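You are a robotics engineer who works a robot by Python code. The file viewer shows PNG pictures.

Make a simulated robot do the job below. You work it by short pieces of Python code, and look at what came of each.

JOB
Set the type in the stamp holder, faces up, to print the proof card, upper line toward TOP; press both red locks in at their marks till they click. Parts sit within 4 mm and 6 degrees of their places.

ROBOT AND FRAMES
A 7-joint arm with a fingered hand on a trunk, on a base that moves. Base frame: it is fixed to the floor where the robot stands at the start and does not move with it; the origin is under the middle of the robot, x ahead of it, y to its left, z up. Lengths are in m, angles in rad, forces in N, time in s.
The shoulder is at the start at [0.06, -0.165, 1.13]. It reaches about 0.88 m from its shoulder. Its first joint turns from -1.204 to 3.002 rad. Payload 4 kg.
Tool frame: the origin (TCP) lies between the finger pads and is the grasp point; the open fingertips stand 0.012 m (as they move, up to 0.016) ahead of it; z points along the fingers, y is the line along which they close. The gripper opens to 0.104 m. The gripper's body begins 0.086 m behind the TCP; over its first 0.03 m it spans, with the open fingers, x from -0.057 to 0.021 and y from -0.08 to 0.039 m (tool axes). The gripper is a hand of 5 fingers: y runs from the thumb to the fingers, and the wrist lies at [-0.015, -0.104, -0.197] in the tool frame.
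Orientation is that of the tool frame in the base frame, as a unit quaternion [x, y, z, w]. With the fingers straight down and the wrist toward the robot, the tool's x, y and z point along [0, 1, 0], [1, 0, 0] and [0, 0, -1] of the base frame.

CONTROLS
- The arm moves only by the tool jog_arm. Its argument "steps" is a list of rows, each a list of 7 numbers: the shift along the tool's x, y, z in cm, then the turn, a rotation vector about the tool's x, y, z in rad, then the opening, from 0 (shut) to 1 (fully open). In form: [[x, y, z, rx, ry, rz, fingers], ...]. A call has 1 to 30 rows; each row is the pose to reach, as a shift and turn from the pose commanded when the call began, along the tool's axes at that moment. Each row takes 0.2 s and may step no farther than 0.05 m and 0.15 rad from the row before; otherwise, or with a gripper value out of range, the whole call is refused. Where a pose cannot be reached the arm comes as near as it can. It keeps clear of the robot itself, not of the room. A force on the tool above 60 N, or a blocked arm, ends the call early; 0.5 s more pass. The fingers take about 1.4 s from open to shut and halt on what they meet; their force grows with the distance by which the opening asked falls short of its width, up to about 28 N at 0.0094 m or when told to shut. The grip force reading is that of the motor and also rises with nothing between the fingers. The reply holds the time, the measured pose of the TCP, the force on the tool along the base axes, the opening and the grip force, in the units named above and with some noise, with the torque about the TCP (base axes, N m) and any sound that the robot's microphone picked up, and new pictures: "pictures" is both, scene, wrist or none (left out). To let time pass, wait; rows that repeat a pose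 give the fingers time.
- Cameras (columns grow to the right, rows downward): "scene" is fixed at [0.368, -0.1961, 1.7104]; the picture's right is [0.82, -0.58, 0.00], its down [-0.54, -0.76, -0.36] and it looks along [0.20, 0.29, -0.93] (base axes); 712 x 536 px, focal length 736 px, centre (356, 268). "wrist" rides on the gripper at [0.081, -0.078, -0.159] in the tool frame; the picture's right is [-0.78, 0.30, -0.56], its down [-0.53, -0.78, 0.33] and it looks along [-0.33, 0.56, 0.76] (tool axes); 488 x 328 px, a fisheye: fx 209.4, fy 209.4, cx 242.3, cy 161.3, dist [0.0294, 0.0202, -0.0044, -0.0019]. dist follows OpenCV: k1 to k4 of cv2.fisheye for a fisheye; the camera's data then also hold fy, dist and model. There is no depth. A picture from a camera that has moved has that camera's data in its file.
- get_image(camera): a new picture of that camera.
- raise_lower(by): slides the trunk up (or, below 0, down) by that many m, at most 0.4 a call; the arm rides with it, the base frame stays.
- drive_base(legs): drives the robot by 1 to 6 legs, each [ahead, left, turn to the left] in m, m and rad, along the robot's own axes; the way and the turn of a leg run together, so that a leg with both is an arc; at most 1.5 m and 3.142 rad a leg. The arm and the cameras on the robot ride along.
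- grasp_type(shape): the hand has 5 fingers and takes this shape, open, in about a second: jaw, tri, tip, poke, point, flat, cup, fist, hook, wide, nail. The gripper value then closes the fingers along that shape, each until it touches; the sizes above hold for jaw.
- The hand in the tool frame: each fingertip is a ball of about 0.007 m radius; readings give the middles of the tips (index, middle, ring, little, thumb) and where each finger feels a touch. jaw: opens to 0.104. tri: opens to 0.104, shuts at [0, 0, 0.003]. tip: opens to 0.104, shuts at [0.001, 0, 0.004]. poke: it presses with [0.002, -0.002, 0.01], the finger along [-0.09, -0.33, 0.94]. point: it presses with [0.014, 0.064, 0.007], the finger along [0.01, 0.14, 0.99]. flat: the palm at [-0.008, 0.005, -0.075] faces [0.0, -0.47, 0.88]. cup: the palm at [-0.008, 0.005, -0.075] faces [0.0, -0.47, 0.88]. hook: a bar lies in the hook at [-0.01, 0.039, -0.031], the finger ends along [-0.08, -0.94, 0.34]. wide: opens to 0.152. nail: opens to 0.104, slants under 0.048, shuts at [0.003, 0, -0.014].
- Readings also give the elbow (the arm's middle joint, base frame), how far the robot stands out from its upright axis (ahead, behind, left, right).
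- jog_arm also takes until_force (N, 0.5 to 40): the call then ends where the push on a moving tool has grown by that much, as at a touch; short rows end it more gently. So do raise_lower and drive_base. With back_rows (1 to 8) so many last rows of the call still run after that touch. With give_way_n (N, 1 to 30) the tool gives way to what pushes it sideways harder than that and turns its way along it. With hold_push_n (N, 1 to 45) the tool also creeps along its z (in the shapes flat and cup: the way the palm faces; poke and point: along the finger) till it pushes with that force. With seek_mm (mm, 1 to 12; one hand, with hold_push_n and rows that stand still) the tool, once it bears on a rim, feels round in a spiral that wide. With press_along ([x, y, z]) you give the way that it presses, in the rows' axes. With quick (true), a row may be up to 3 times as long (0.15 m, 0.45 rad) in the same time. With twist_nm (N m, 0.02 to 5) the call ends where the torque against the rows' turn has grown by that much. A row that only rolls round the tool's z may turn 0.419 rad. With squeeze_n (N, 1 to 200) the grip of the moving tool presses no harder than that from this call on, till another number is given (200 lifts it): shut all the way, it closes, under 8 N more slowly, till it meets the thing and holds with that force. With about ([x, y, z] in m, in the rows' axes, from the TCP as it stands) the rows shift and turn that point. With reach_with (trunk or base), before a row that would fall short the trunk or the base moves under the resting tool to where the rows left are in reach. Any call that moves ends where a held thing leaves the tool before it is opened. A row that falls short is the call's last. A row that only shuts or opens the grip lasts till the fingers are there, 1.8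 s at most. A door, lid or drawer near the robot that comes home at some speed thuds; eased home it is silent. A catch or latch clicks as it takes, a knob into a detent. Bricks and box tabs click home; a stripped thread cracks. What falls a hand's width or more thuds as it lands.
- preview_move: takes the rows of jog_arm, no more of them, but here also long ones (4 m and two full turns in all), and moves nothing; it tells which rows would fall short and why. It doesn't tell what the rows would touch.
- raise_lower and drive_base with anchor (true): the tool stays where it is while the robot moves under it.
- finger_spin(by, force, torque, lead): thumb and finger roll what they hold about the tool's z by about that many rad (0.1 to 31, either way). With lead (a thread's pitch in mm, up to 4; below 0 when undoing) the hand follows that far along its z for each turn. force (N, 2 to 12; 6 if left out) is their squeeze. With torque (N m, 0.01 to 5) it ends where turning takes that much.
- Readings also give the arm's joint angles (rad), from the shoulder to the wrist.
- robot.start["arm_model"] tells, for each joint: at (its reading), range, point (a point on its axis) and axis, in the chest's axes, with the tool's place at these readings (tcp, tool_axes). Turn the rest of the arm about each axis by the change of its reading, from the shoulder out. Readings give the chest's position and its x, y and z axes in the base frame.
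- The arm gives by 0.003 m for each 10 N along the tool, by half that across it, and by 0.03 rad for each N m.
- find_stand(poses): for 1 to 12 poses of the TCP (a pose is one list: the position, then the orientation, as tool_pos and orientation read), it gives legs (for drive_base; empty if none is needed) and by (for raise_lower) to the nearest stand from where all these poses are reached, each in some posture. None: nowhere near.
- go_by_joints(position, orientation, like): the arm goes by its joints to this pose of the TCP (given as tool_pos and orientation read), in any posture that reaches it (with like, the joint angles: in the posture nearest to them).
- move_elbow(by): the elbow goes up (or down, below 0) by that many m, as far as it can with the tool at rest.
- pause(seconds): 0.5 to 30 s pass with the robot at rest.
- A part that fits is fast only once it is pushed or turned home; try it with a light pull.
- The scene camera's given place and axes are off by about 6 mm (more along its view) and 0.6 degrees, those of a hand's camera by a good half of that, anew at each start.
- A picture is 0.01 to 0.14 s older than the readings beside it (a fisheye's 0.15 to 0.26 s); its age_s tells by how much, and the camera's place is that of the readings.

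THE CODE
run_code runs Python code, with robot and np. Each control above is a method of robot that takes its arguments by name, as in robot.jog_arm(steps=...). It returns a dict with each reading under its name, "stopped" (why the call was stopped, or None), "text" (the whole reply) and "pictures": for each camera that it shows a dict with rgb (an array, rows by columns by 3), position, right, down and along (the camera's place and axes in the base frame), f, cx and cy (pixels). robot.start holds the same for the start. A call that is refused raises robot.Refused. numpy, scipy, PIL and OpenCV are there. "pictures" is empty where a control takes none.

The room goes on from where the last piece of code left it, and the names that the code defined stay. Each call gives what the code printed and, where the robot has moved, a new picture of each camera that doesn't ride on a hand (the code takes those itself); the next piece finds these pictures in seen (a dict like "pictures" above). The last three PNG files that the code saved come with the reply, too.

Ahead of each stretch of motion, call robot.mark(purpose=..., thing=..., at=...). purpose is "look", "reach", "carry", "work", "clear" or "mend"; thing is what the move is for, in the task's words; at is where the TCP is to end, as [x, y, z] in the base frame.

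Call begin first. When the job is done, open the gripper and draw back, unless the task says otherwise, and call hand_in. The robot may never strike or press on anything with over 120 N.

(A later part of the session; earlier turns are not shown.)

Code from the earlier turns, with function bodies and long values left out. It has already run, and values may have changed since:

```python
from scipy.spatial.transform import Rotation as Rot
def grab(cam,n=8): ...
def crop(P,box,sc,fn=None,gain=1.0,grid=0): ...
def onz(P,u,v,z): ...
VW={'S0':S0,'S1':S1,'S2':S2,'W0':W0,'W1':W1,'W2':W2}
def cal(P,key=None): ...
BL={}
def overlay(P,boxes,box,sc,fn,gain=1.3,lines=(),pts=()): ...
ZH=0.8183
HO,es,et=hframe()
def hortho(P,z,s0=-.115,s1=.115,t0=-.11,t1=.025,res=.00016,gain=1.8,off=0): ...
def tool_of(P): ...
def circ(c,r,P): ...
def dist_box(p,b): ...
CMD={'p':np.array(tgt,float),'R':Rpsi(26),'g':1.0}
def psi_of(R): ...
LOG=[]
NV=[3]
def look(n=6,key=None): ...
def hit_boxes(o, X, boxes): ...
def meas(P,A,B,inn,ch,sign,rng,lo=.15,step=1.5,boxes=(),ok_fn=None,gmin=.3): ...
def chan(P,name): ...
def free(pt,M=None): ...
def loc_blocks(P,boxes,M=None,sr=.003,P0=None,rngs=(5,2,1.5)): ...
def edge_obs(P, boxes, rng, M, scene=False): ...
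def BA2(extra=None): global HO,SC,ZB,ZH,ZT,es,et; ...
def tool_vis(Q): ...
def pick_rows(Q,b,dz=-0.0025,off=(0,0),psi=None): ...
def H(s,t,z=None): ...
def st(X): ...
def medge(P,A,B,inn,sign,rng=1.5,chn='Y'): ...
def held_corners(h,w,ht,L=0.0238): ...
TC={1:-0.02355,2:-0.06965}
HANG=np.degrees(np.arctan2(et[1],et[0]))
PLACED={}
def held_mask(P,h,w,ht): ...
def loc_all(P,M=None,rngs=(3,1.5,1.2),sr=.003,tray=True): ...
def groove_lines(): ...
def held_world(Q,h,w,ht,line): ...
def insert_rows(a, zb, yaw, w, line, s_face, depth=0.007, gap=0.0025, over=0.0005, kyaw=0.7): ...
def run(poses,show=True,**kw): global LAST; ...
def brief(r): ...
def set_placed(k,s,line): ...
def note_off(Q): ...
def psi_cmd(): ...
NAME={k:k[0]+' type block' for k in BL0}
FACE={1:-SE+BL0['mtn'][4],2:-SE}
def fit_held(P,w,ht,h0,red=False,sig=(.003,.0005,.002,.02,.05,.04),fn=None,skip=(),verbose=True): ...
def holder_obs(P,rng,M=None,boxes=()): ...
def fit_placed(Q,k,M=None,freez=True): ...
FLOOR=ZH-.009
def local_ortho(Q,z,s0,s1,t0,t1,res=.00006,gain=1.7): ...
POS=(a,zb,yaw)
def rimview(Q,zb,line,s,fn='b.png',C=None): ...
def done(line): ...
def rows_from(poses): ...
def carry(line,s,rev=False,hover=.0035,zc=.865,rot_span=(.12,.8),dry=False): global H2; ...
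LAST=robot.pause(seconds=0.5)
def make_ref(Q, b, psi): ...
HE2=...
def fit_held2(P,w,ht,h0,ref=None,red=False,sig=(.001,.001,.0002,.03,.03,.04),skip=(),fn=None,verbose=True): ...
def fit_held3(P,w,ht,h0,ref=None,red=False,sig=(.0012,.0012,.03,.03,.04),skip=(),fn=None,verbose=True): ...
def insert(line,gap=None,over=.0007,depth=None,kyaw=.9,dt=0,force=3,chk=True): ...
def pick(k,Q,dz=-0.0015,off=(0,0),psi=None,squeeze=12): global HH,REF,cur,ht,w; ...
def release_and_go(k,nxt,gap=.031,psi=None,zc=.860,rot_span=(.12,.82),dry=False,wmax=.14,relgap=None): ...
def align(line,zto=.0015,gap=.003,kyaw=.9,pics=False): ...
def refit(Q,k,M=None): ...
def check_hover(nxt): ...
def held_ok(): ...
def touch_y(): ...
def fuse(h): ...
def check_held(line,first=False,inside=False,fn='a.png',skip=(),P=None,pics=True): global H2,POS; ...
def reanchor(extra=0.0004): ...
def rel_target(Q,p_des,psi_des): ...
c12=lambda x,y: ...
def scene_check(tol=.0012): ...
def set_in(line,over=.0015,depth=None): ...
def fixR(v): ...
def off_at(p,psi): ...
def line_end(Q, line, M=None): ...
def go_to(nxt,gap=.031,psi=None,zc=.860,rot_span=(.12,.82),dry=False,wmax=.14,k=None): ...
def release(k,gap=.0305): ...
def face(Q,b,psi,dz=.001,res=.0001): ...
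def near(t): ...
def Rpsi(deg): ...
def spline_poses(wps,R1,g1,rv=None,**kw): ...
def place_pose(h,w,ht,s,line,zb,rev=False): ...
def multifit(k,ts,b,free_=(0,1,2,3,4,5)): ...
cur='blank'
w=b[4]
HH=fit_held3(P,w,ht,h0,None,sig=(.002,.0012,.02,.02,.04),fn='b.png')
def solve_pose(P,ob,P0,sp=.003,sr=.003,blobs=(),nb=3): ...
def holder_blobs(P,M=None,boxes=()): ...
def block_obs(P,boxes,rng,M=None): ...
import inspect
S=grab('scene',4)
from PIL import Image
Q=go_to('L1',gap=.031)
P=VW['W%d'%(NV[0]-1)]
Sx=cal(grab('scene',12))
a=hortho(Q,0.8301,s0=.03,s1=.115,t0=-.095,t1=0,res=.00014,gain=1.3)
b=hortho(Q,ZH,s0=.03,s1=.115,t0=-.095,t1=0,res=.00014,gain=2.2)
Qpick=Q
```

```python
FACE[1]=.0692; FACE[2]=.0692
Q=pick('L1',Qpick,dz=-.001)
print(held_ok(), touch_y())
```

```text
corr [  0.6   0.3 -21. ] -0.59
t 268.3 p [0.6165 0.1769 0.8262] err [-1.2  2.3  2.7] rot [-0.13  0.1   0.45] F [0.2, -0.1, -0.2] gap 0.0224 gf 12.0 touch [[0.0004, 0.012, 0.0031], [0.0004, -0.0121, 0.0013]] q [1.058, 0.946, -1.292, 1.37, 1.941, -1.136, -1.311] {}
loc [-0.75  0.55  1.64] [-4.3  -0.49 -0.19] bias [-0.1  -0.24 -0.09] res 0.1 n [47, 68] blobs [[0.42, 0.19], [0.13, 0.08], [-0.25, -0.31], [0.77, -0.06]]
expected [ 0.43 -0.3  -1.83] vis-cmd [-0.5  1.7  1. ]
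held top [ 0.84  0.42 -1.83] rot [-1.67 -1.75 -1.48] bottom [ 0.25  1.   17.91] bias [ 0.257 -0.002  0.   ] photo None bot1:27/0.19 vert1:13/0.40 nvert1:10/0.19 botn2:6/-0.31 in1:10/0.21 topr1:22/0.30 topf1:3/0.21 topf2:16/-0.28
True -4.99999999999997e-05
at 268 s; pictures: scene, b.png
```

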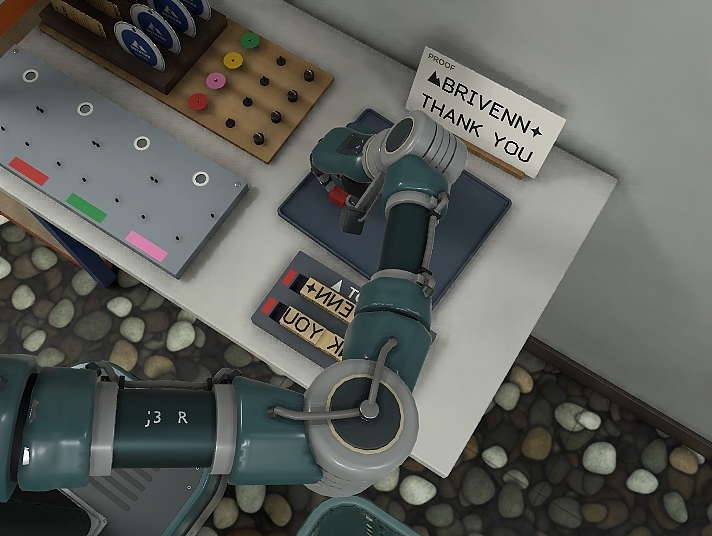

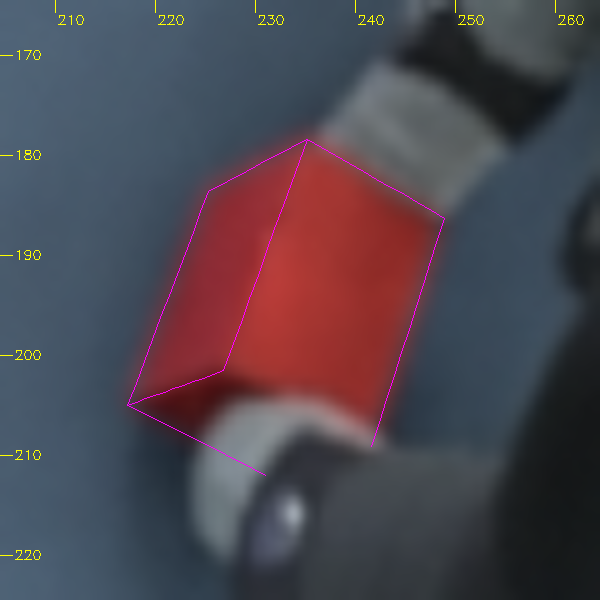

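```python
HH[3:5]*=.5
Q=carry(1,.0807,hover=.0035)
```

```text
17 every row is in reach
t 271.8 p [0.5027 0.1038 0.8411] err [0.5 3.3 2.9] rot [0.16 0.03 0.43] F [-0.1, 0.3, -0.4] gap 0.0223 gf 12.3 touch [[0.0, 0.0121, 0.0027], [0.0003, -0.0114, 0.0023]] q [0.833, 1.436, -1.391, 2.323, 0.459, -0.934, 1.246] {}
held top [ 1.11  0.59 -1.83] rot [-2.31 -2.96 -1.95] bottom [ 0.11  1.4  17.89] bias [ 0.251 -0.022  0.   ] photo None bot1:5/-0.17 bot2:21/-0.06 vert1:13/0.31 nvert1:7/0.12 botn1:6/0.32 topr1:9/0.31 topr2:12/-0.08 topf2:19/-0.31
touch y 0.15 vis y 0.80 -> dy 0.06
loc [-0.23 -0.89  1.28] [-1.84  0.04  0.94] bias [ 0.23 -0.19 -0.11] res 0.1 n [0, 10] blobs [[0.03, -0.09], [0.01, 0.01]]
block bottom: s 80.45 (right face 72.55, left 88.35) t off 1.77  z over rim 4.22 yaw 1.69 | vis-cmd [0.1 4.3 2.2]
tool s,t,z [ 80.38 -23.22] 22.24 cmd [ 76.47 -24.91] 19.99 face 69.2
at 272 s; pictures: scene, a.png
```

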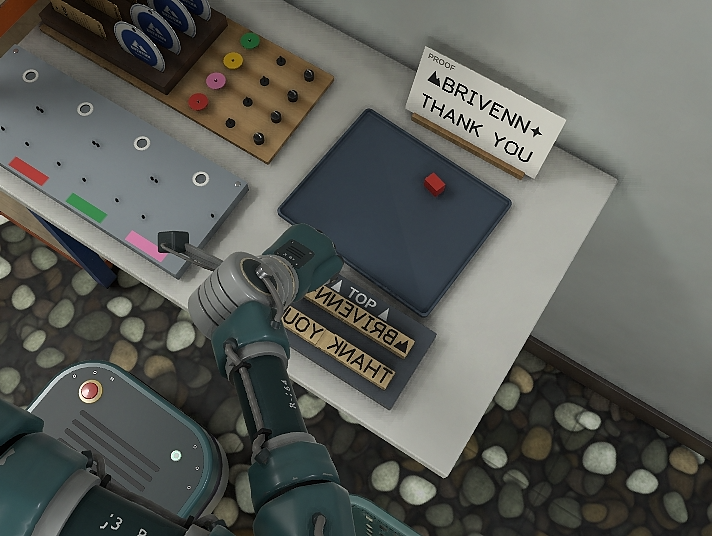

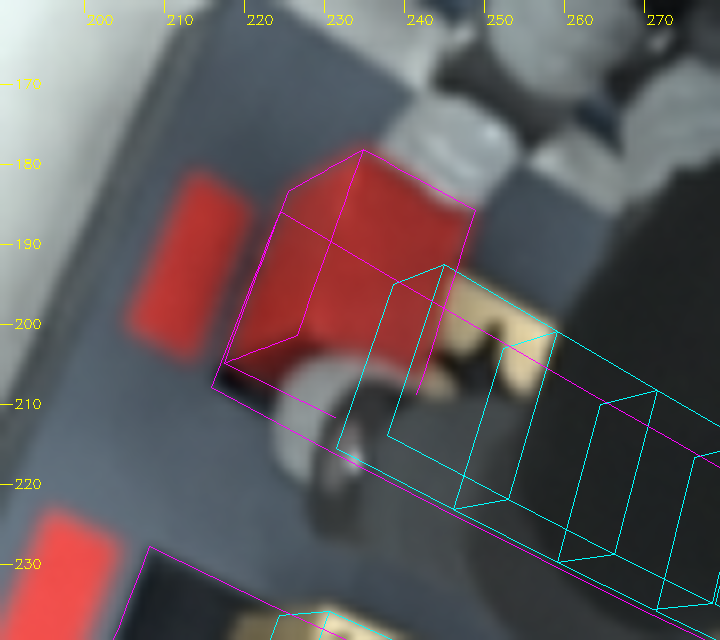

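```python
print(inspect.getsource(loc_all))
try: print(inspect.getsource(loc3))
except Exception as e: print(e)
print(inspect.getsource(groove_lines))
overlay(Q,[],(170,140,290,260),8,'a.png',1.6,lines=groove_lines())
crop(Q,(170,140,290,260),8,'b.png',1.8,10)
print(HE2)
```

```text
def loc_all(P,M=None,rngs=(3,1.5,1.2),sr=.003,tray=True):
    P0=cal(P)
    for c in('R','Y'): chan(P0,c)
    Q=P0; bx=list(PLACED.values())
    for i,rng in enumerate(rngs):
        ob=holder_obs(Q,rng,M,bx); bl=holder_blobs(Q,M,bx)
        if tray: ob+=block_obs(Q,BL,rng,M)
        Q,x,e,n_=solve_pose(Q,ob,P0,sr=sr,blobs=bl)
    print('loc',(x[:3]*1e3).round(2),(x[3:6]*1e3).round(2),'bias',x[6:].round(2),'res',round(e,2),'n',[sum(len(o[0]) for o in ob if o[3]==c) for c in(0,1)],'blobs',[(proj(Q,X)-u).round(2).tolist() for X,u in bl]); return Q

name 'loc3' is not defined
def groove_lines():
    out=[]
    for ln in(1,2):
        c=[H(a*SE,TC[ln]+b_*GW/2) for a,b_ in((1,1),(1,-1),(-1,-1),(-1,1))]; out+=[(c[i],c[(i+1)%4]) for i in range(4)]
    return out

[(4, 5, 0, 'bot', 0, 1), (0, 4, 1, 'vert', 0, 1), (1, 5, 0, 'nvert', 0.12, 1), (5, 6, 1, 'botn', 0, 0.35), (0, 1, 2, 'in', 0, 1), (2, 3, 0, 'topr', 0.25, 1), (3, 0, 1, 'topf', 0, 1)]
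at 272 s; pictures: a.png, b.png
```

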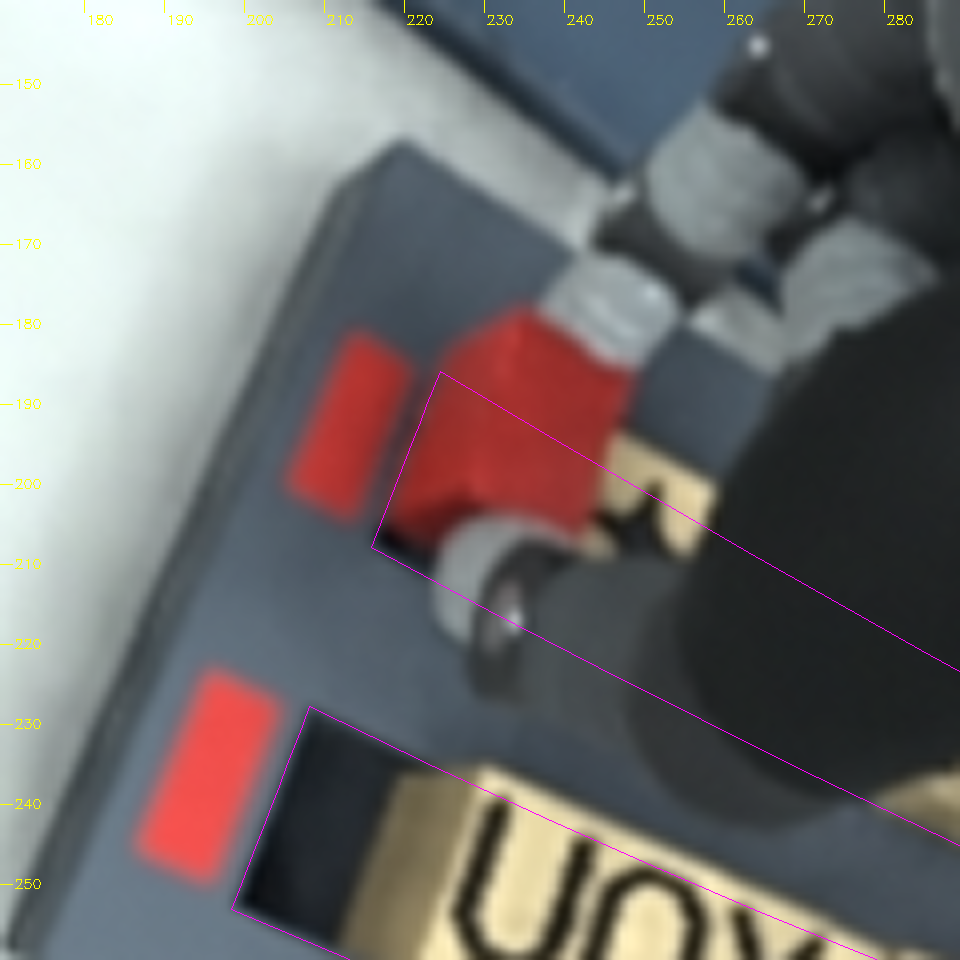

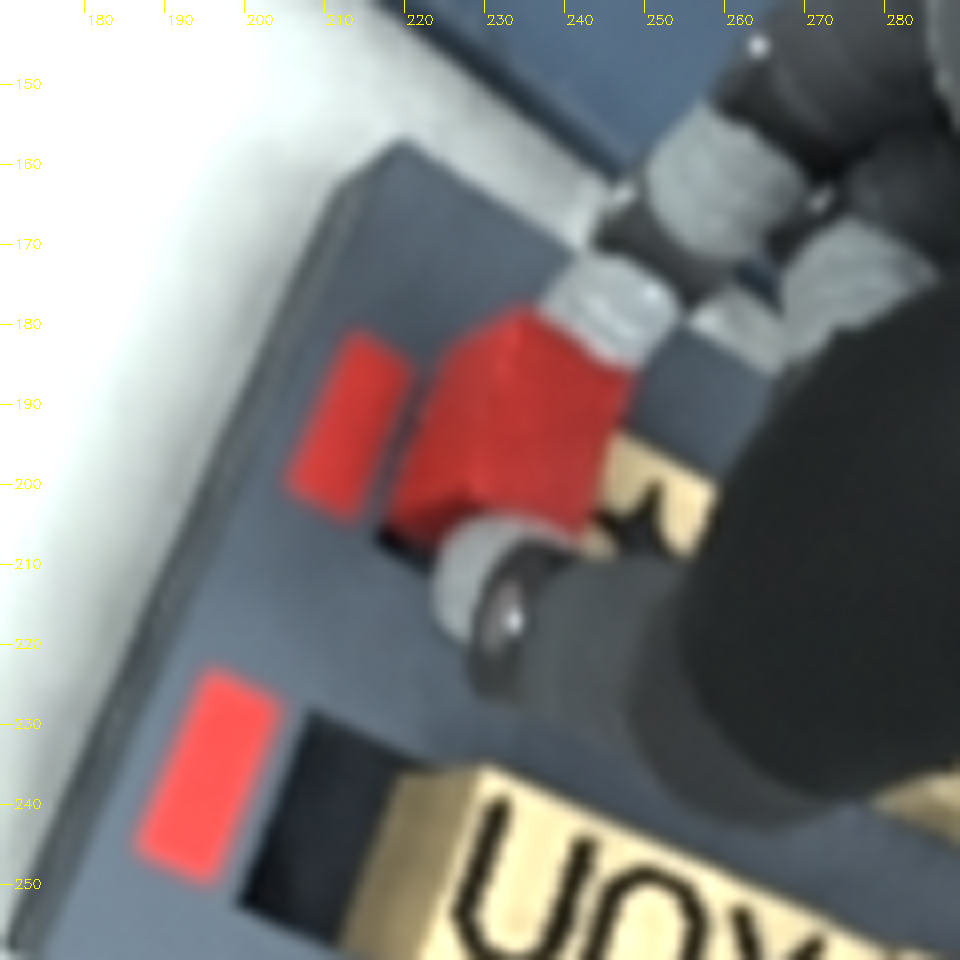

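```python
def lock_align(line,s_to=.0778,zto=.0015,kyaw=.9,kt=1.):
    a,zb,yaw=POS; p0=CMD['p']; R1=Rot.from_euler('z',-np.radians(yaw*kyaw)).as_matrix()@CMD['R']
    p1=p0+(TC[line]-a[1])*kt*et+(s_to-a[0])*es; dz=min(0,zto-(zb-ZH))
    robot.mark(purpose='carry',thing=NAME[cur],at=H(.0781,TC[line],ZH+.012).round(4).tolist())
    run([(p1+[0,0,dz*.5],R1,0),(p1+[0,0,dz],R1,0),(p1+[0,0,dz],R1,0)])
    return check_held(line)
print(NAME['L1'])
Q=lock_align(1,s_to=.0776)
```

```text
red lock
t 272.5 p [0.5012 0.0998 0.8395] err [-0.4  2.6  4. ] rot [0.16 0.03 0.39] F [0.2, -0.9, -1.0] gap 0.0223 gf 11.7 touch [[0.0, 0.0119, 0.0029], [0.0002, -0.0125, 0.0018]] q [0.824, 1.442, -1.393, 2.323, 0.443, -0.942, 1.276] {}
held top [ 0.95  0.55 -1.7 ] rot [-2.71 -2.04 -1.97] bottom [ 0.27  1.49 18.02] bias [0.27  0.008 0.   ] photo None bot1:28/0.30 vert1:13/0.30 nvert1:8/0.27 botn1:3/-1.02 botn2:6/-0.12 topr1:9/0.40 topr2:8/0.10 topf2:19/-0.28
loc [-0.14 -1.95  0.37] [-4.29  0.99  3.05] bias [ 0.23 -0.21 -0.1 ] res 0.09 n [0, 10] blobs [[0.02, -0.11], [0.06, -0.04]]
block bottom: s 76.99 (right face 69.09, left 84.89) t off -0.31  z over rim 2.68 yaw 0.17 | vis-cmd [0.1 3.4 3.4]
tool s,t,z [ 76.74 -25.33] 20.71 cmd [ 73.62 -26.68] 17.27 face 69.2
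at 273 s; pictures: scene, a.png
```

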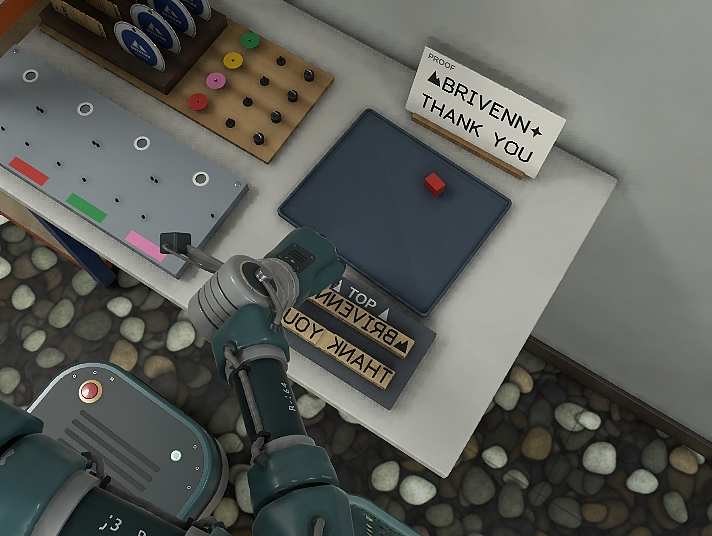

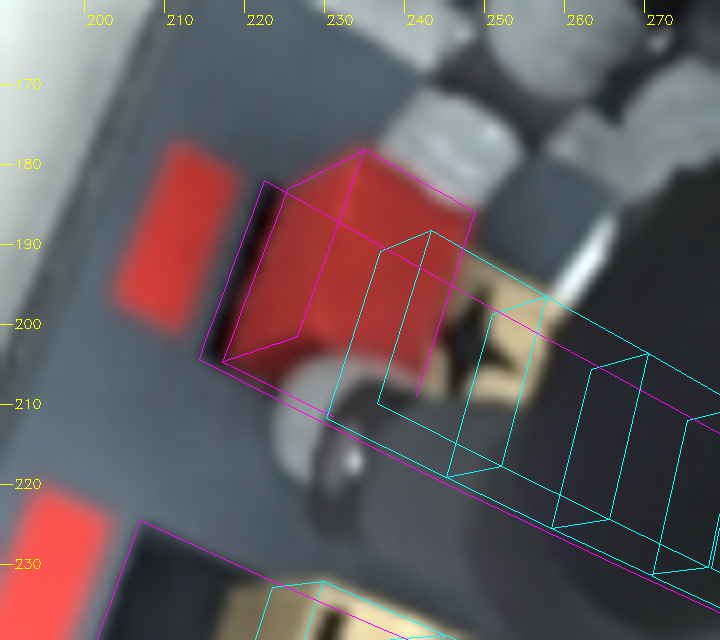

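```python
def lock_down(line,depth=.0058,s_to=.0777,force=3.5,dt=0):
    a,zb,yaw=POS; p0=CMD['p']; R1=CMD['R']; hz=zb-ZH; up=np.array([0,0,1.])
    d=(TC[line]-a[1]+dt)*et+(s_to-a[0])*es
    f=lambda z:(p0+d+up*(z-hz),R1,0.)
    ps=[f(max(.0008,hz*.5)),f(-.001),f(-.0035),f(-depth),f(-depth)]
    robot.mark(purpose='carry',thing=NAME[cur],at=H(.0781,TC[line],ZH+.012).round(4).tolist())
    r=run(ps,until_force=force)
    return r,check_held(line,inside=True,fn='b.png')
r,Q=lock_down(1)
print(r['text'])
```

```text
t 273.7 p [0.5014 0.1    0.8308] err [-0.2  2.   3.8] rot [0.16 0.03 0.39] F [1.5, 0.8, 0.4] gap 0.0223 gf 12.0 touch [[-0.0001, 0.0137, 0.0041], [-0.0002, -0.0108, 0.0021]] q [0.806, 1.429, -1.401, 2.307, 0.412, -0.93, 1.292] {}
held top [ 0.89  1.36 -1.7 ] rot [-0.69 -1.04 -2.7 ] bottom [ 0.54  1.61 18.05] bias [0.191 0.05  0.   ] photo None vert1:10/0.20 vert2:3/-0.43 nvert1:5/0.01 in1:24/0.02 topr2:22/0.01 topf2:19/-0.10
loc [ 0.51 -2.34 -0.28] [-2.37  0.09  0.62] bias [ 0.23 -0.18 -0.09] res 0.1 n [0, 10] blobs [[0.03, -0.16], [-0.02, -0.06]]
block bottom: s 77.83 (right face 69.93, left 85.73) t off 0.52  z over rim -6.37 yaw 0.93 | vis-cmd [0.5 3.4 2.9]
tool s,t,z [ 77.28 -24.67] 11.68 cmd [ 74.33 -26.37] 8.79 face 69.2
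time: 273.7
tool_pos: [0.5014, 0.1, 0.8308]
orientation: [0.572, 0.82, 0.001, -0.001]
wrist_force: [1.5, 0.8, 0.4]
ft_torque: [0.02, 0.0, 0.0]
finger_gap: 0.0223
gripper_force: 12.0
shape: tip
fingertips: [[0.0005, 0.0167, 0.0035], [-0.0091, -0.0021, -0.0579], [-0.0252, -0.0039, -0.0659], [-0.0367, -0.0057, -0.0717], [-0.0001, -0.0164, 0.0014]]
touch: [[-0.0001, 0.0137, 0.0041], -, -, -, [-0.0002, -0.0108, 0.0021]]
joint angles: [0.806, 1.429, -1.401, 2.307, 0.412, -0.93, 1.292]
elbow: [0.3151, -0.2341, 1.1493]
joints allow a turn about the tool's z of: [1.92, -0.524]
trunk travel left (down, up): [-0.688, 0.222]
robot x, y, heading: [0.0376, 0.197, 0.356]
stands out: [0.447, 0.24, 0.24, 0.572]
chest position: [0.0389, 0.1932, 1.1906]
chest axes: [[0.9364, 0.3509, -0.0014], [-0.3509, 0.9364, 0.0034], [0.0025, -0.0027, 1.0]]
at 274 s; pictures: scene, b.png
```

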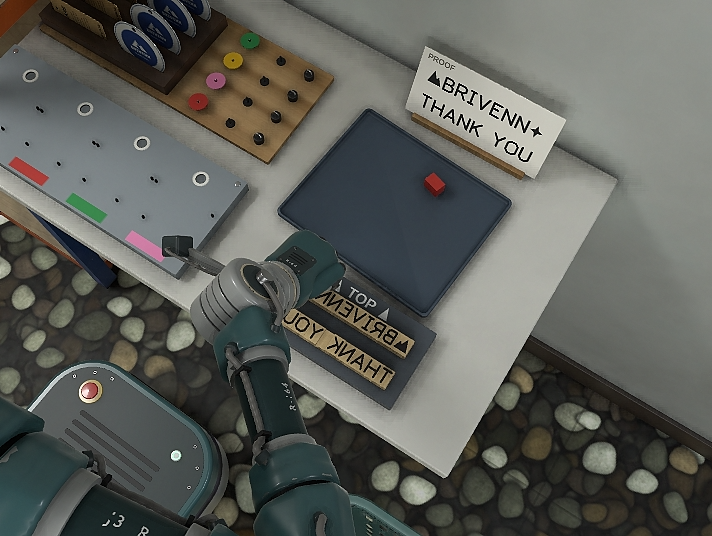

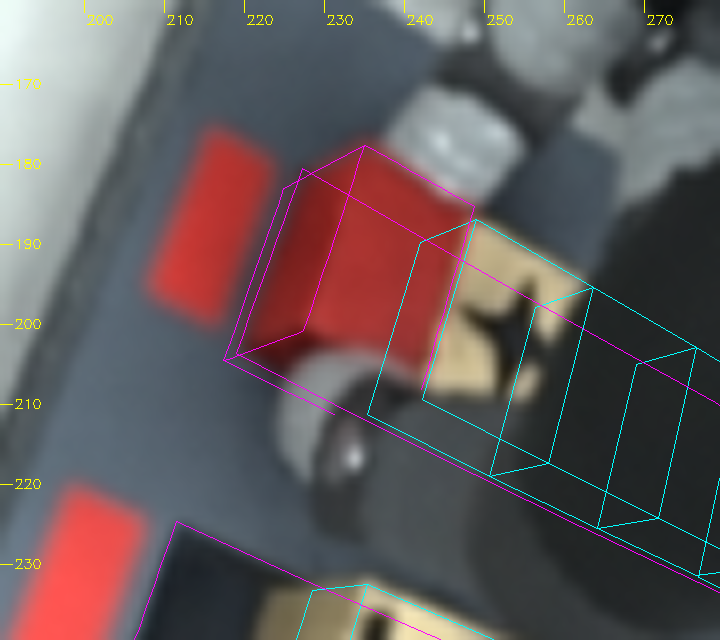

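```python
def over_lock(line,Q,k):
    p,R=tool_vis(Q); off=p-CMD['p']; off[2]=min(off[2],.002)
    tgt=H(.0783,TC[line],ZH+.0285)-off; p0=CMD['p'].copy(); R0=CMD['R']; g=.030/.104
    robot.mark(purpose='work',thing=NAME[k],at=H(.0783,TC[line],ZH+.0215).round(4).tolist())
    run([(p0,R0,g)],show=False)
    r=run([(np.r_[p0[:2],p0[2]+.008],R0,g),(np.r_[(p0[:2]+tgt[:2])/2,tgt[2]-.001],R0,g),(tgt,R0,g),(tgt,R0,0.)],squeeze_n=12)
    P=look(); Q=loc_all(P,held_mask(P,np.array([0,0,.016,0,0,0]),w,.012)); p,R=tool_vis(Q); print('tool s,t,z',(st(p)*1e3).round(2),round((p[2]-ZH)*1e3,2),'vis-cmd',((p-CMD['p'])*1e3).round(1))
    return r,Q
r,Q=over_lock(1,Q,'L1')
print(r['text'])
c=H(.0779,TC[1],0)
LB=lambda line,s,z:np.r_[H(s,TC[line],0)[:2],HANG,.0238,.0158,z,ZH]
overlay(Q,[LB(1,.0779,FLOOR+.0198)],(190,160,280,240),10,'a.png',1.6,lines=groove_lines())
crop(Q,(190,160,280,240),10,'b.png',1.6,10)
```

```text
t 277.4 p [0.5019 0.1004 0.8478] err [-0.4  1.   3.1] rot [0.23 0.12 0.39] F [0.2, 0.2, -0.5] gap 0.0 gf 11.6 touch None q [0.834, 1.447, -1.375, 2.337, 0.475, -0.956, 1.26] {}
loc [-0.03 -2.1   0.2 ] [-0.57 -0.68  0.74] bias [ 0.23 -0.23 -0.1 ] res 0.1 n [0, 10] blobs [[0.02, -0.06], [-0.02, -0.01]]
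tool s,t,z [ 78.18 -24.07] 28.25 vis-cmd [0.  3.1 1.8]
time: 277.4
tool_pos: [0.5019, 0.1004, 0.8478]
orientation: [0.572, 0.82, 0.001, -0.002]
wrist_force: [0.2, 0.2, -0.5]
ft_torque: [-0.05, -0.02, 0.03]
finger_gap: 0.0
gripper_force: 11.6
shape: tip
fingertips: [[0.0025, 0.0049, 0.0035], [-0.0091, -0.0036, -0.0483], [-0.0248, -0.0067, -0.0551], [-0.0362, -0.008, -0.062], [0.0007, -0.0064, 0.0027]]
joint angles: [0.834, 1.447, -1.375, 2.337, 0.475, -0.956, 1.26]
elbow: [0.3113, -0.2349, 1.1513]
joints allow a turn about the tool's z of: [1.745, -0.524]
trunk travel left (down, up): [-0.688, 0.222]
robot x, y, heading: [0.0375, 0.197, 0.356]
stands out: [0.445, 0.24, 0.24, 0.573]
chest position: [0.0387, 0.193, 1.1906]
chest axes: [[0.9365, 0.3508, -0.0012], [-0.3508, 0.9365, 0.0035], [0.0024, -0.0028, 1.0]]
at 277 s; pictures: scene, a.png, b.png
```

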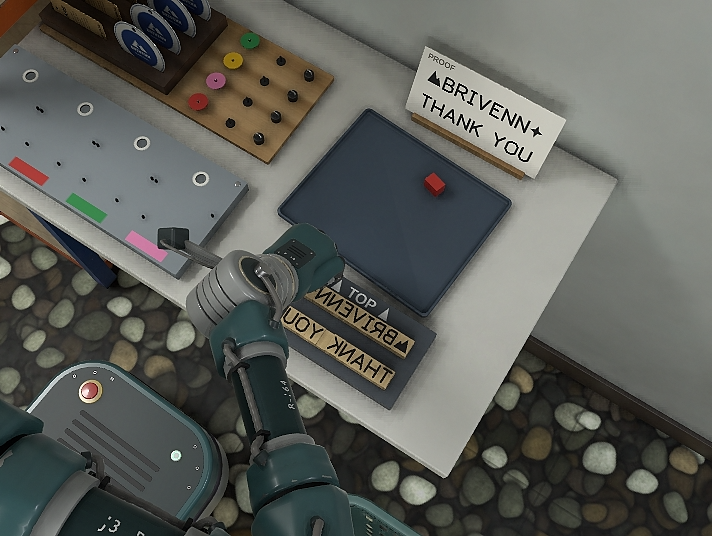

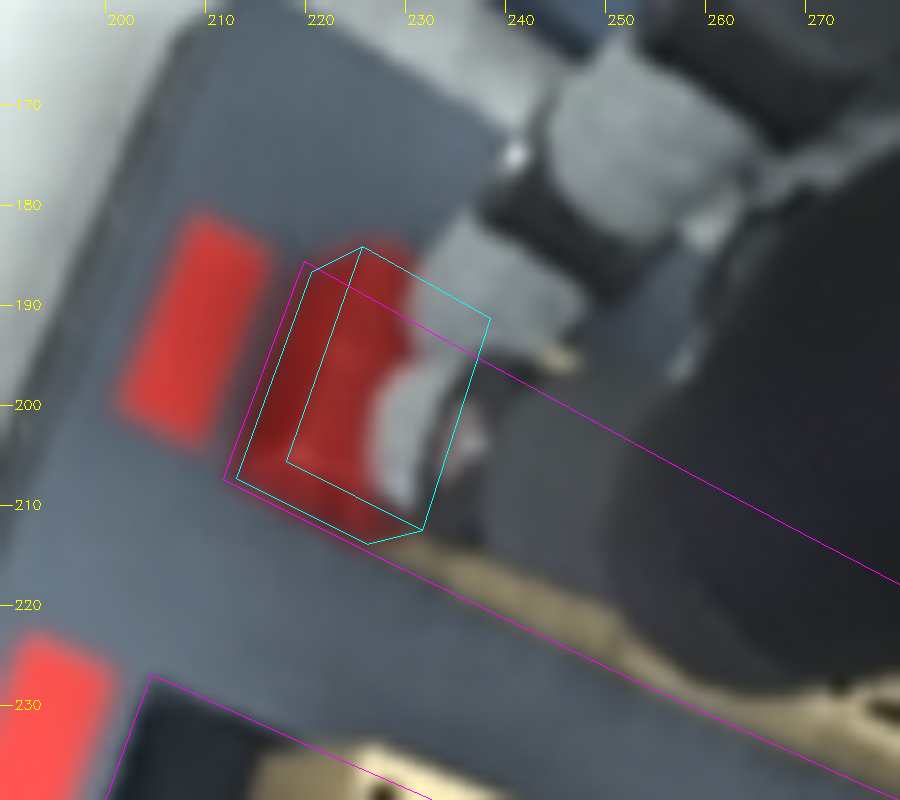

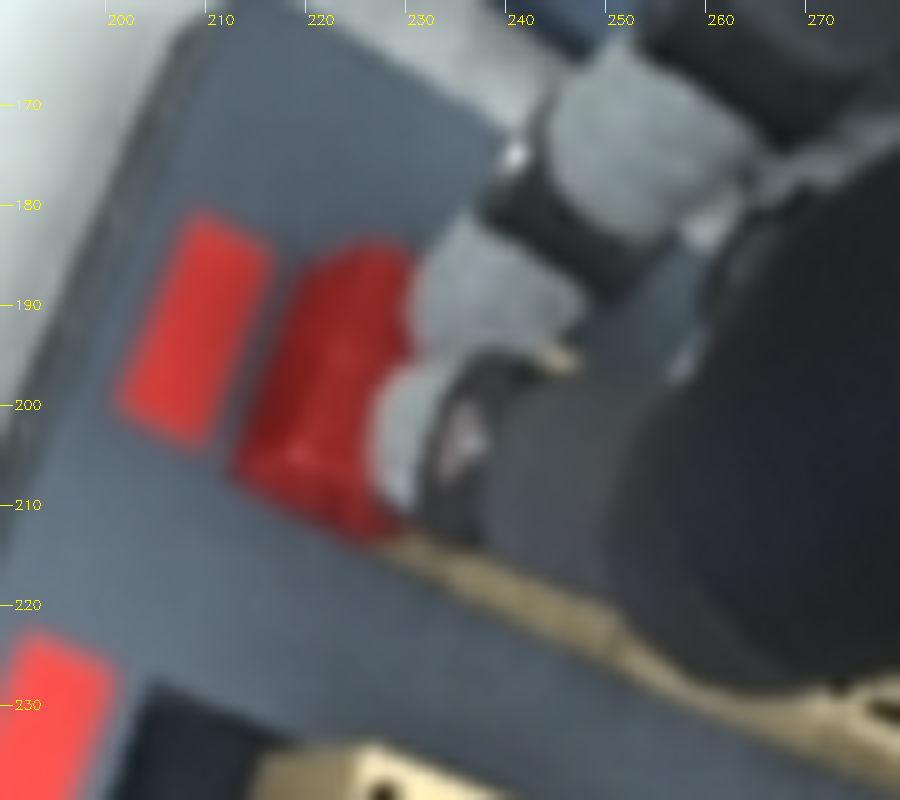

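```python
for t_ in LOG[-3:]: print([l for l in t_.split('\n') if 'sound' in l or 'click' in l or 'hear' in l])
p0=CMD['p'].copy(); R0=CMD['R']; d=-.001*es+.001*et; PRE=(p0.copy(),np.array(LAST['tool_pos']))
robot.mark(purpose='work',thing='red lock',at=H(.0781,TC[1],ZH+.021).round(4).tolist())
r=run([(p0+d+[0,0,-z],R0,0.) for z in(.004,.007,.009,.011,.013,.015,.017)],until_force=14)
print(r['text'])
P=look(); Q=loc_all(P,held_mask(P,np.array([0,0,.011,0,0,0]),w,.012)); p,R=tool_vis(Q); print('tool s,t,z',(st(p)*1e3).round(2),round((p[2]-ZH)*1e3,2),'vis-cmd',((p-CMD['p'])*1e3).round(1))
overlay(Q,[LB(1,.0779,FLOOR+.0198)],(190,160,280,240),10,'a.png',1.6,lines=groove_lines())
```

```text
[]
[]
[]
STOPPED stopped in row 6: the force on the tool changed by as much as was asked; the commanded pose now lies on the row's line, as far along as the tool got
t 279.2 p [0.5045 0.102  0.8428] err [0.9 3.2 9.1] rot [0.32 0.06 0.55] F [-1.3, -1.3, 3.8] gap 0.0 gf 11.9 touch [[0.0006, -0.0083, 0.0089]] q [0.822, 1.438, -1.375, 2.321, 0.461, -0.942, 1.262] {'heard': 'snap'}
time: 279.2
tool_pos: [0.5045, 0.102, 0.8428]
orientation: [0.571, 0.821, 0.002, -0.002]
wrist_force: [-1.3, -1.3, 3.8]
ft_torque: [0.01, 0.07, 0.0]
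finger_gap: 0.0
gripper_force: 11.9
shape: tip
fingertips: [[0.0025, 0.0049, 0.0035], [-0.0092, -0.0034, -0.0497], [-0.0254, -0.0073, -0.0576], [-0.0352, -0.008, -0.0625], [-0.0008, -0.008, 0.0036]]
touch: [-, -, -, -, [0.0006, -0.0083, 0.0089]]
joint angles: [0.822, 1.438, -1.375, 2.321, 0.461, -0.942, 1.262]
elbow: [0.3139, -0.2341, 1.1528]
joints allow a turn about the tool's z of: [1.745, -0.524]
trunk travel left (down, up): [-0.687, 0.223]
robot x, y, heading: [0.0375, 0.197, 0.356]
stands out: [0.447, 0.24, 0.24, 0.572]
chest position: [0.0373, 0.1937, 1.1906]
chest axes: [[0.9365, 0.3508, -0.0007], [-0.3508, 0.9365, 0.0033], [0.0018, -0.0028, 1.0]]
heard: snap
stopped in row 6: the force on the tool changed by as much as was asked; the commanded pose now lies on the row's line, as far along as the tool got
loc [-2.33 -3.28  1.17] [-1.84  0.55  0.46] bias [ 0.23 -0.21 -0.11] res 0.09 n [0, 10] blobs [[0.02, -0.06], [0.01, 0.0]]
tool s,t,z [ 78.   -21.49] 23.05 vis-cmd [1.2 4.4 7.5]
at 283 s; pictures: scene, a.png
```

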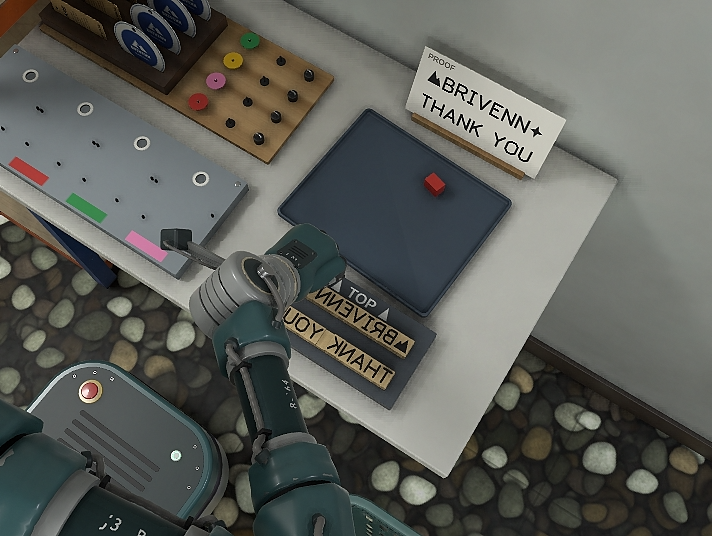

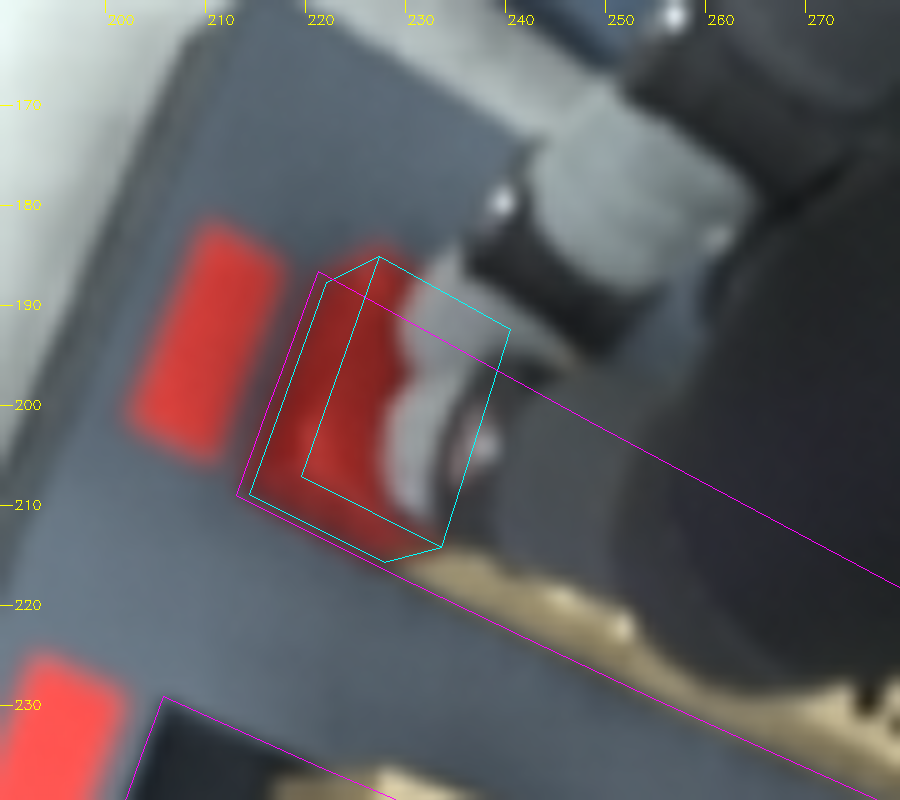

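```python
def tug_grip(line,k):
    p0=CMD['p'].copy(); R0=CMD['R']; g=.031/.104
    robot.mark(purpose='work',thing=NAME[k],at=H(.0783,TC[line],ZH+.0125).round(4).tolist())
    run([(p0+[0,0,.004],R0,0.),(p0+[0,0,.004],R0,g)])
    P=look(); Q=loc_all(P,held_mask(P,np.array([0,0,.015,0,0,0]),w,.012)); p,R=tool_vis(Q); print('tool s,t,z',(st(p)*1e3).round(2),round((p[2]-ZH)*1e3,2),'vis-cmd',((p-CMD['p'])*1e3).round(1))
    return Q
CMD['p'][2]=.8387
Q=tug_grip(1,'L1')
overlay(Q,[LB(1,.0779,FLOOR+.0198)],(190,160,280,240),10,'a.png',1.6,lines=groove_lines())
crop(Q,(190,160,280,240),10,'b.png',1.6,10)
```

```text
t 285.1 p [0.5035 0.0995 0.8442] err [-0.1  0.7  1.5] rot [0.07 0.09 0.23] F [0.4, -0.1, 0.3] gap 0.0309 gf 0.1 touch None q [0.826, 1.443, -1.37, 2.33, 0.469, -0.955, 1.26] {}
loc [-1.18 -1.03  1.04] [-1.31  0.11  1.37] bias [ 0.23 -0.2  -0.11] res 0.09 n [0, 10] blobs [[0.03, -0.12], [-0.01, 0.02]]
tool s,t,z [ 76.61 -23.08] 25.65 vis-cmd [0.2 2.5 1.1]
at 285 s; pictures: scene, a.png, b.png
```

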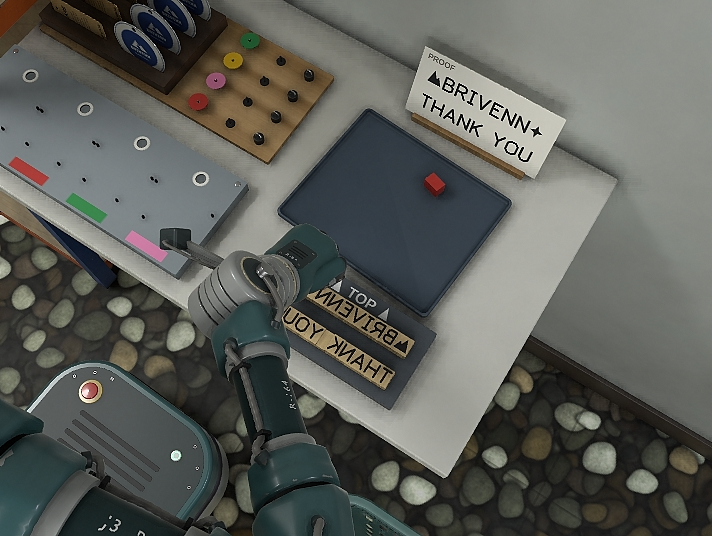

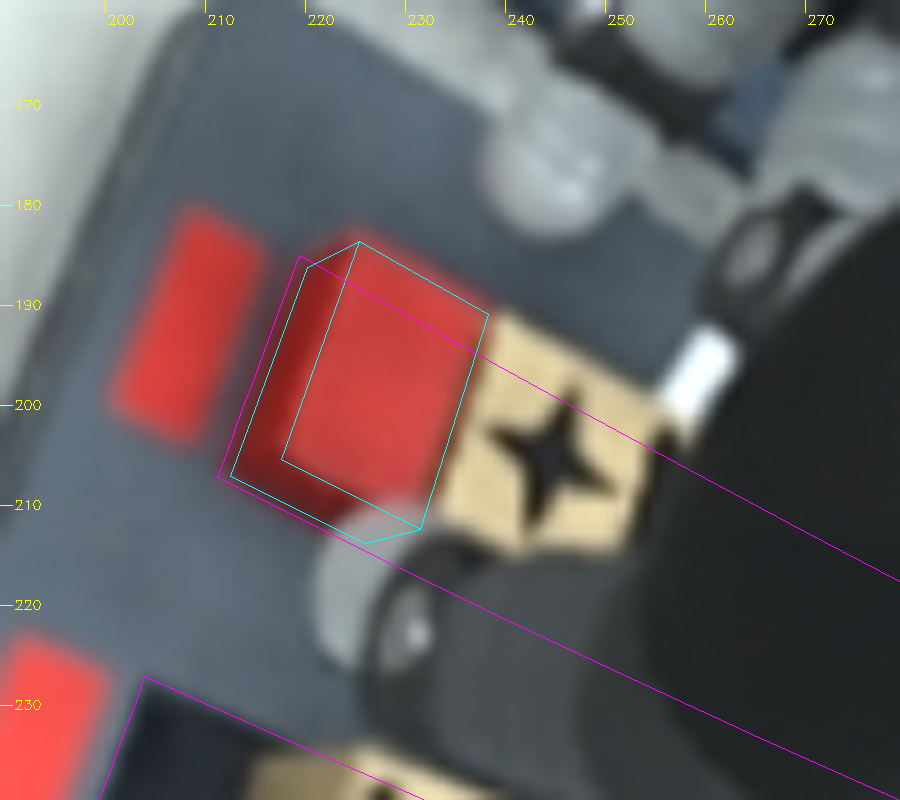

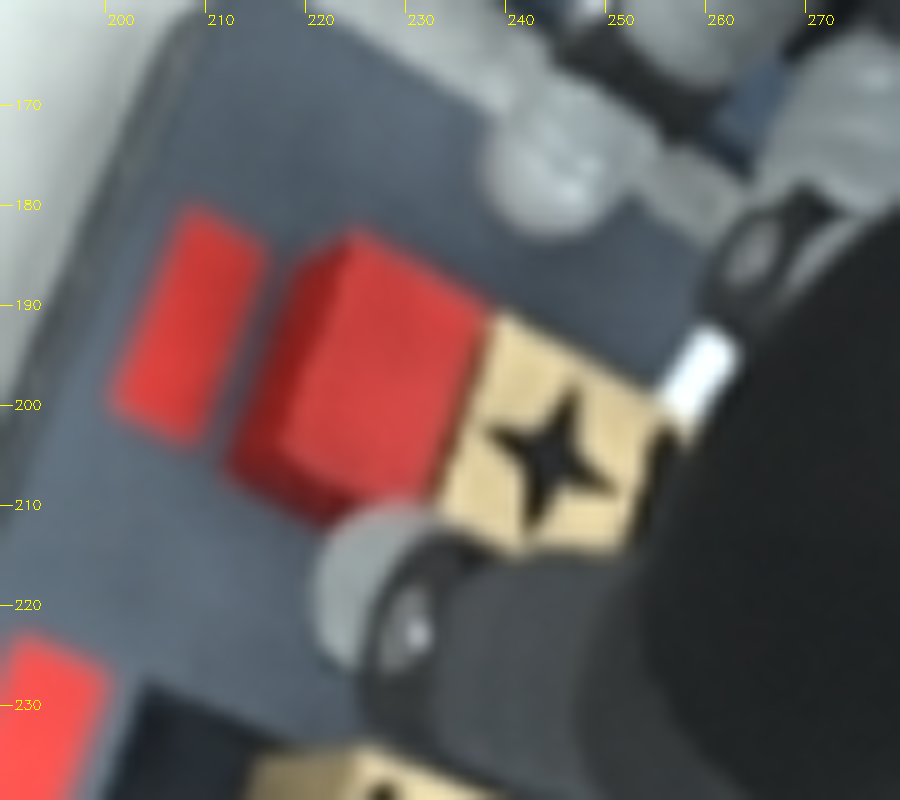

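```python
def tug(line,Q,k):
    p,R=tool_vis(Q); off=p-CMD['p']; off[2]=.0022
    tgt=H(.0786,TC[line]-.0002,ZH+.0126)-off; p0=CMD['p'].copy(); R0=CMD['R']; g=CMD['g']
    robot.mark(purpose='work',thing=NAME[k],at=H(.0786,TC[line],ZH+.0126).round(4).tolist())
    r=run([(np.r_[tgt[:2],p0[2]*.6+tgt[2]*.4],R0,g),(tgt+[0,0,.002],R0,g),(tgt,R0,g),(tgt,R0,0.)],squeeze_n=5)
    if r['stopped']: return
    z0=r['tool_pos'][2]
    r=run([(tgt+[0,0,z],R0,0.) for z in(.001,.002,.003,.0035,.0035)],until_force=2.5)
    print('rose',round((r['tool_pos'][2]-z0)*1e3,1)); print(r['text'])
    P=look(); Q=loc_all(P,held_mask(P,np.array([0,0,.002,0,0,0]),w,.012)); p,R=tool_vis(Q); print('tool s,t,z',(st(p)*1e3).round(2),round((p[2]-ZH)*1e3,2),'vis-cmd',((p-CMD['p'])*1e3).round(1))
    overlay(Q,[LB(line,.0779,FLOOR+.0198)],(190,160,280,240),10,'a.png',1.6,lines=groove_lines())
    return Q
Q=tug(1,Q,'L1')
```

```text
t 287.3 p [0.5017 0.1014 0.8306] err [-0.5  1.   2. ] rot [0.07 0.09 0.23] F [0.2, 0.6, 0.1] gap 0.0192 gf 4.7 touch [[0.0006, 0.012, 0.0037], [0.0003, -0.0122, 0.0032]] q [0.798, 1.422, -1.384, 2.309, 0.419, -0.944, 1.288] {}
STOPPED stopped in row 4: the force on the tool changed by as much as was asked; the commanded pose now lies on the row's line, as far along as the tool got
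t 288.6 p [0.5015 0.1017 0.8309] err [-0.7  1.3  0.3] rot [0.07 0.09 0.23] F [-0.2, 0.4, 0.1] gap 0.0189 gf 4.9 touch [[0.0008, 0.0126, 0.0034], [0.0004, -0.012, 0.0032]] q [0.796, 1.421, -1.382, 2.311, 0.419, -0.946, 1.288] {}
rose 0.3
time: 288.6
tool_pos: [0.5015, 0.1017, 0.8309]
orientation: [0.573, 0.819, 0.0, -0.001]
wrist_force: [-0.2, 0.4, 0.1]
ft_torque: [0.04, -0.02, -0.02]
finger_gap: 0.0189
gripper_force: 4.9
shape: tip
fingertips: [[-0.0002, 0.0173, 0.0037], [-0.0081, -0.0032, -0.0566], [-0.0254, -0.0044, -0.064], [-0.0376, -0.0058, -0.0694], [0.0003, -0.0182, 0.0031]]
touch: [[0.0008, 0.0126, 0.0034], -, -, -, [0.0004, -0.012, 0.0032]]
joint angles: [0.796, 1.421, -1.382, 2.311, 0.419, -0.946, 1.288]
elbow: [0.3165, -0.2316, 1.146]
joints allow a turn about the tool's z of: [1.745, -0.524]
trunk travel left (down, up): [-0.687, 0.223]
robot x, y, heading: [0.0375, 0.197, 0.356]
stands out: [0.446, 0.24, 0.24, 0.571]
chest position: [0.0379, 0.1937, 1.1922]
chest axes: [[0.9365, 0.3507, -0.0013], [-0.3507, 0.9365, 0.0036], [0.0025, -0.0029, 1.0]]
stopped in row 4: the force on the tool changed by as much as was asked; the commanded pose now lies on the row's line, as far along as the tool got
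loc [-0.91 -1.78  1.45] [-2.01  0.48  0.3 ] bias [ 0.23 -0.17 -0.1 ] res 0.08 n [0, 10] blobs [[0.02, -0.11], [-0.0, -0.01]]
tool s,t,z [ 78.91 -23.85] 12.3 vis-cmd [ 0.   2.8 -0.1]
at 289 s; pictures: scene, a.png
```

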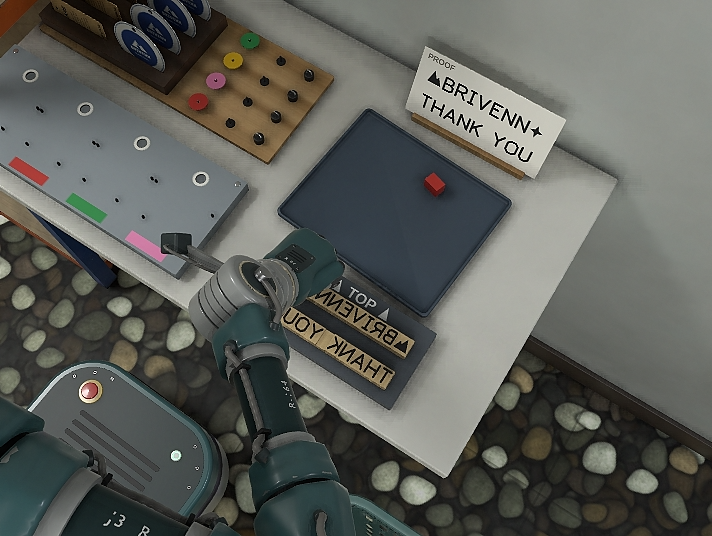

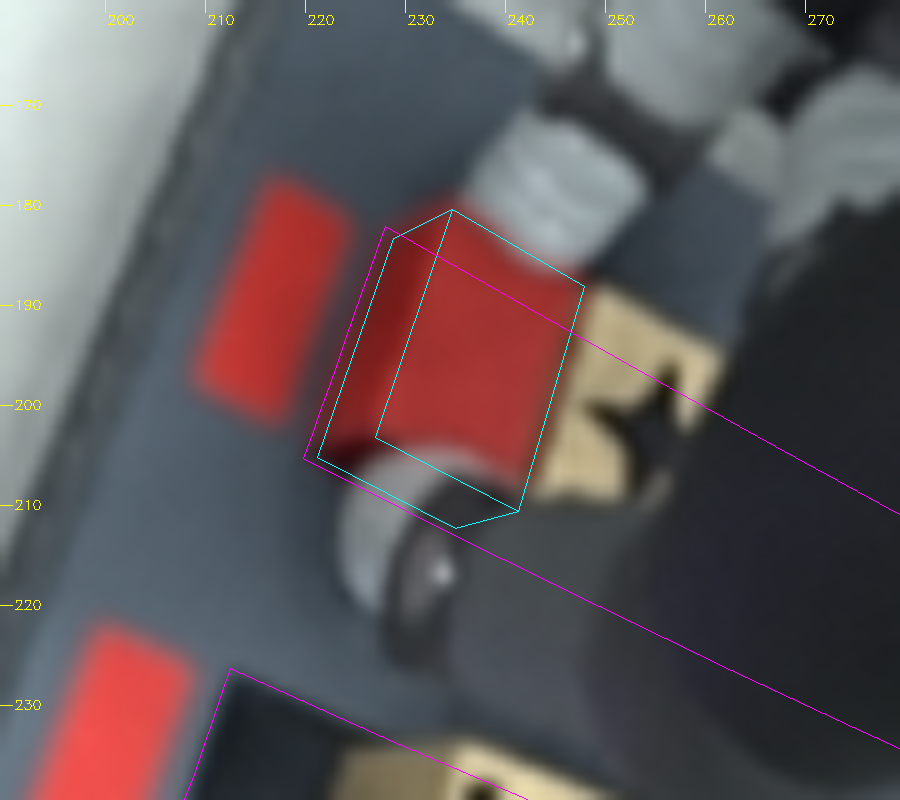

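```python
CMD['p'][2]-=.0015
PLACED['L1']=np.r_[H(.0785,TC[1]+.0005,0)[:2],HANG,.0239,.0159,FLOOR+.0198,FLOOR]
r=release('L1',.031)
Q=go_to('L2',gap=.031)
print([l for t_ in LOG[-4:] for l in t_.split('\n') if 'heard' in l])
P=VW['W%d'%(NV[0]-1)]
Image.fromarray(np.clip(P['rgb']*1.2,0,255).astype(np.uint8)).resize((1464,984),Image.LANCZOS).save('w.png')
```

```text
17 every row is in reach
t 294.7 p [0.7339 0.1185 0.8466] err [-0.4  2.1  3. ] rot [-0.22 -0.12  0.16] F [0.0, -0.3, -0.4] gap 0.029 gf 0.0 touch None q [1.169, 0.799, -1.218, 0.822, 1.969, -1.29, -1.44] {}
loc [-0.99  2.18 -0.61] [-0.62 -0.49 -0.31] bias [ 0.17 -0.15 -0.12] res 0.06 n [45, 0] blobs []
refit [-0.  0.] -0.05 71
tool [0.7347 0.1172 0.8447] 94.58 block in tool [ 0.3  0.8 18.4] vis-cmd [0.3 0.8 1.1]
[]
at 295 s; pictures: scene, a.png, w.png
```

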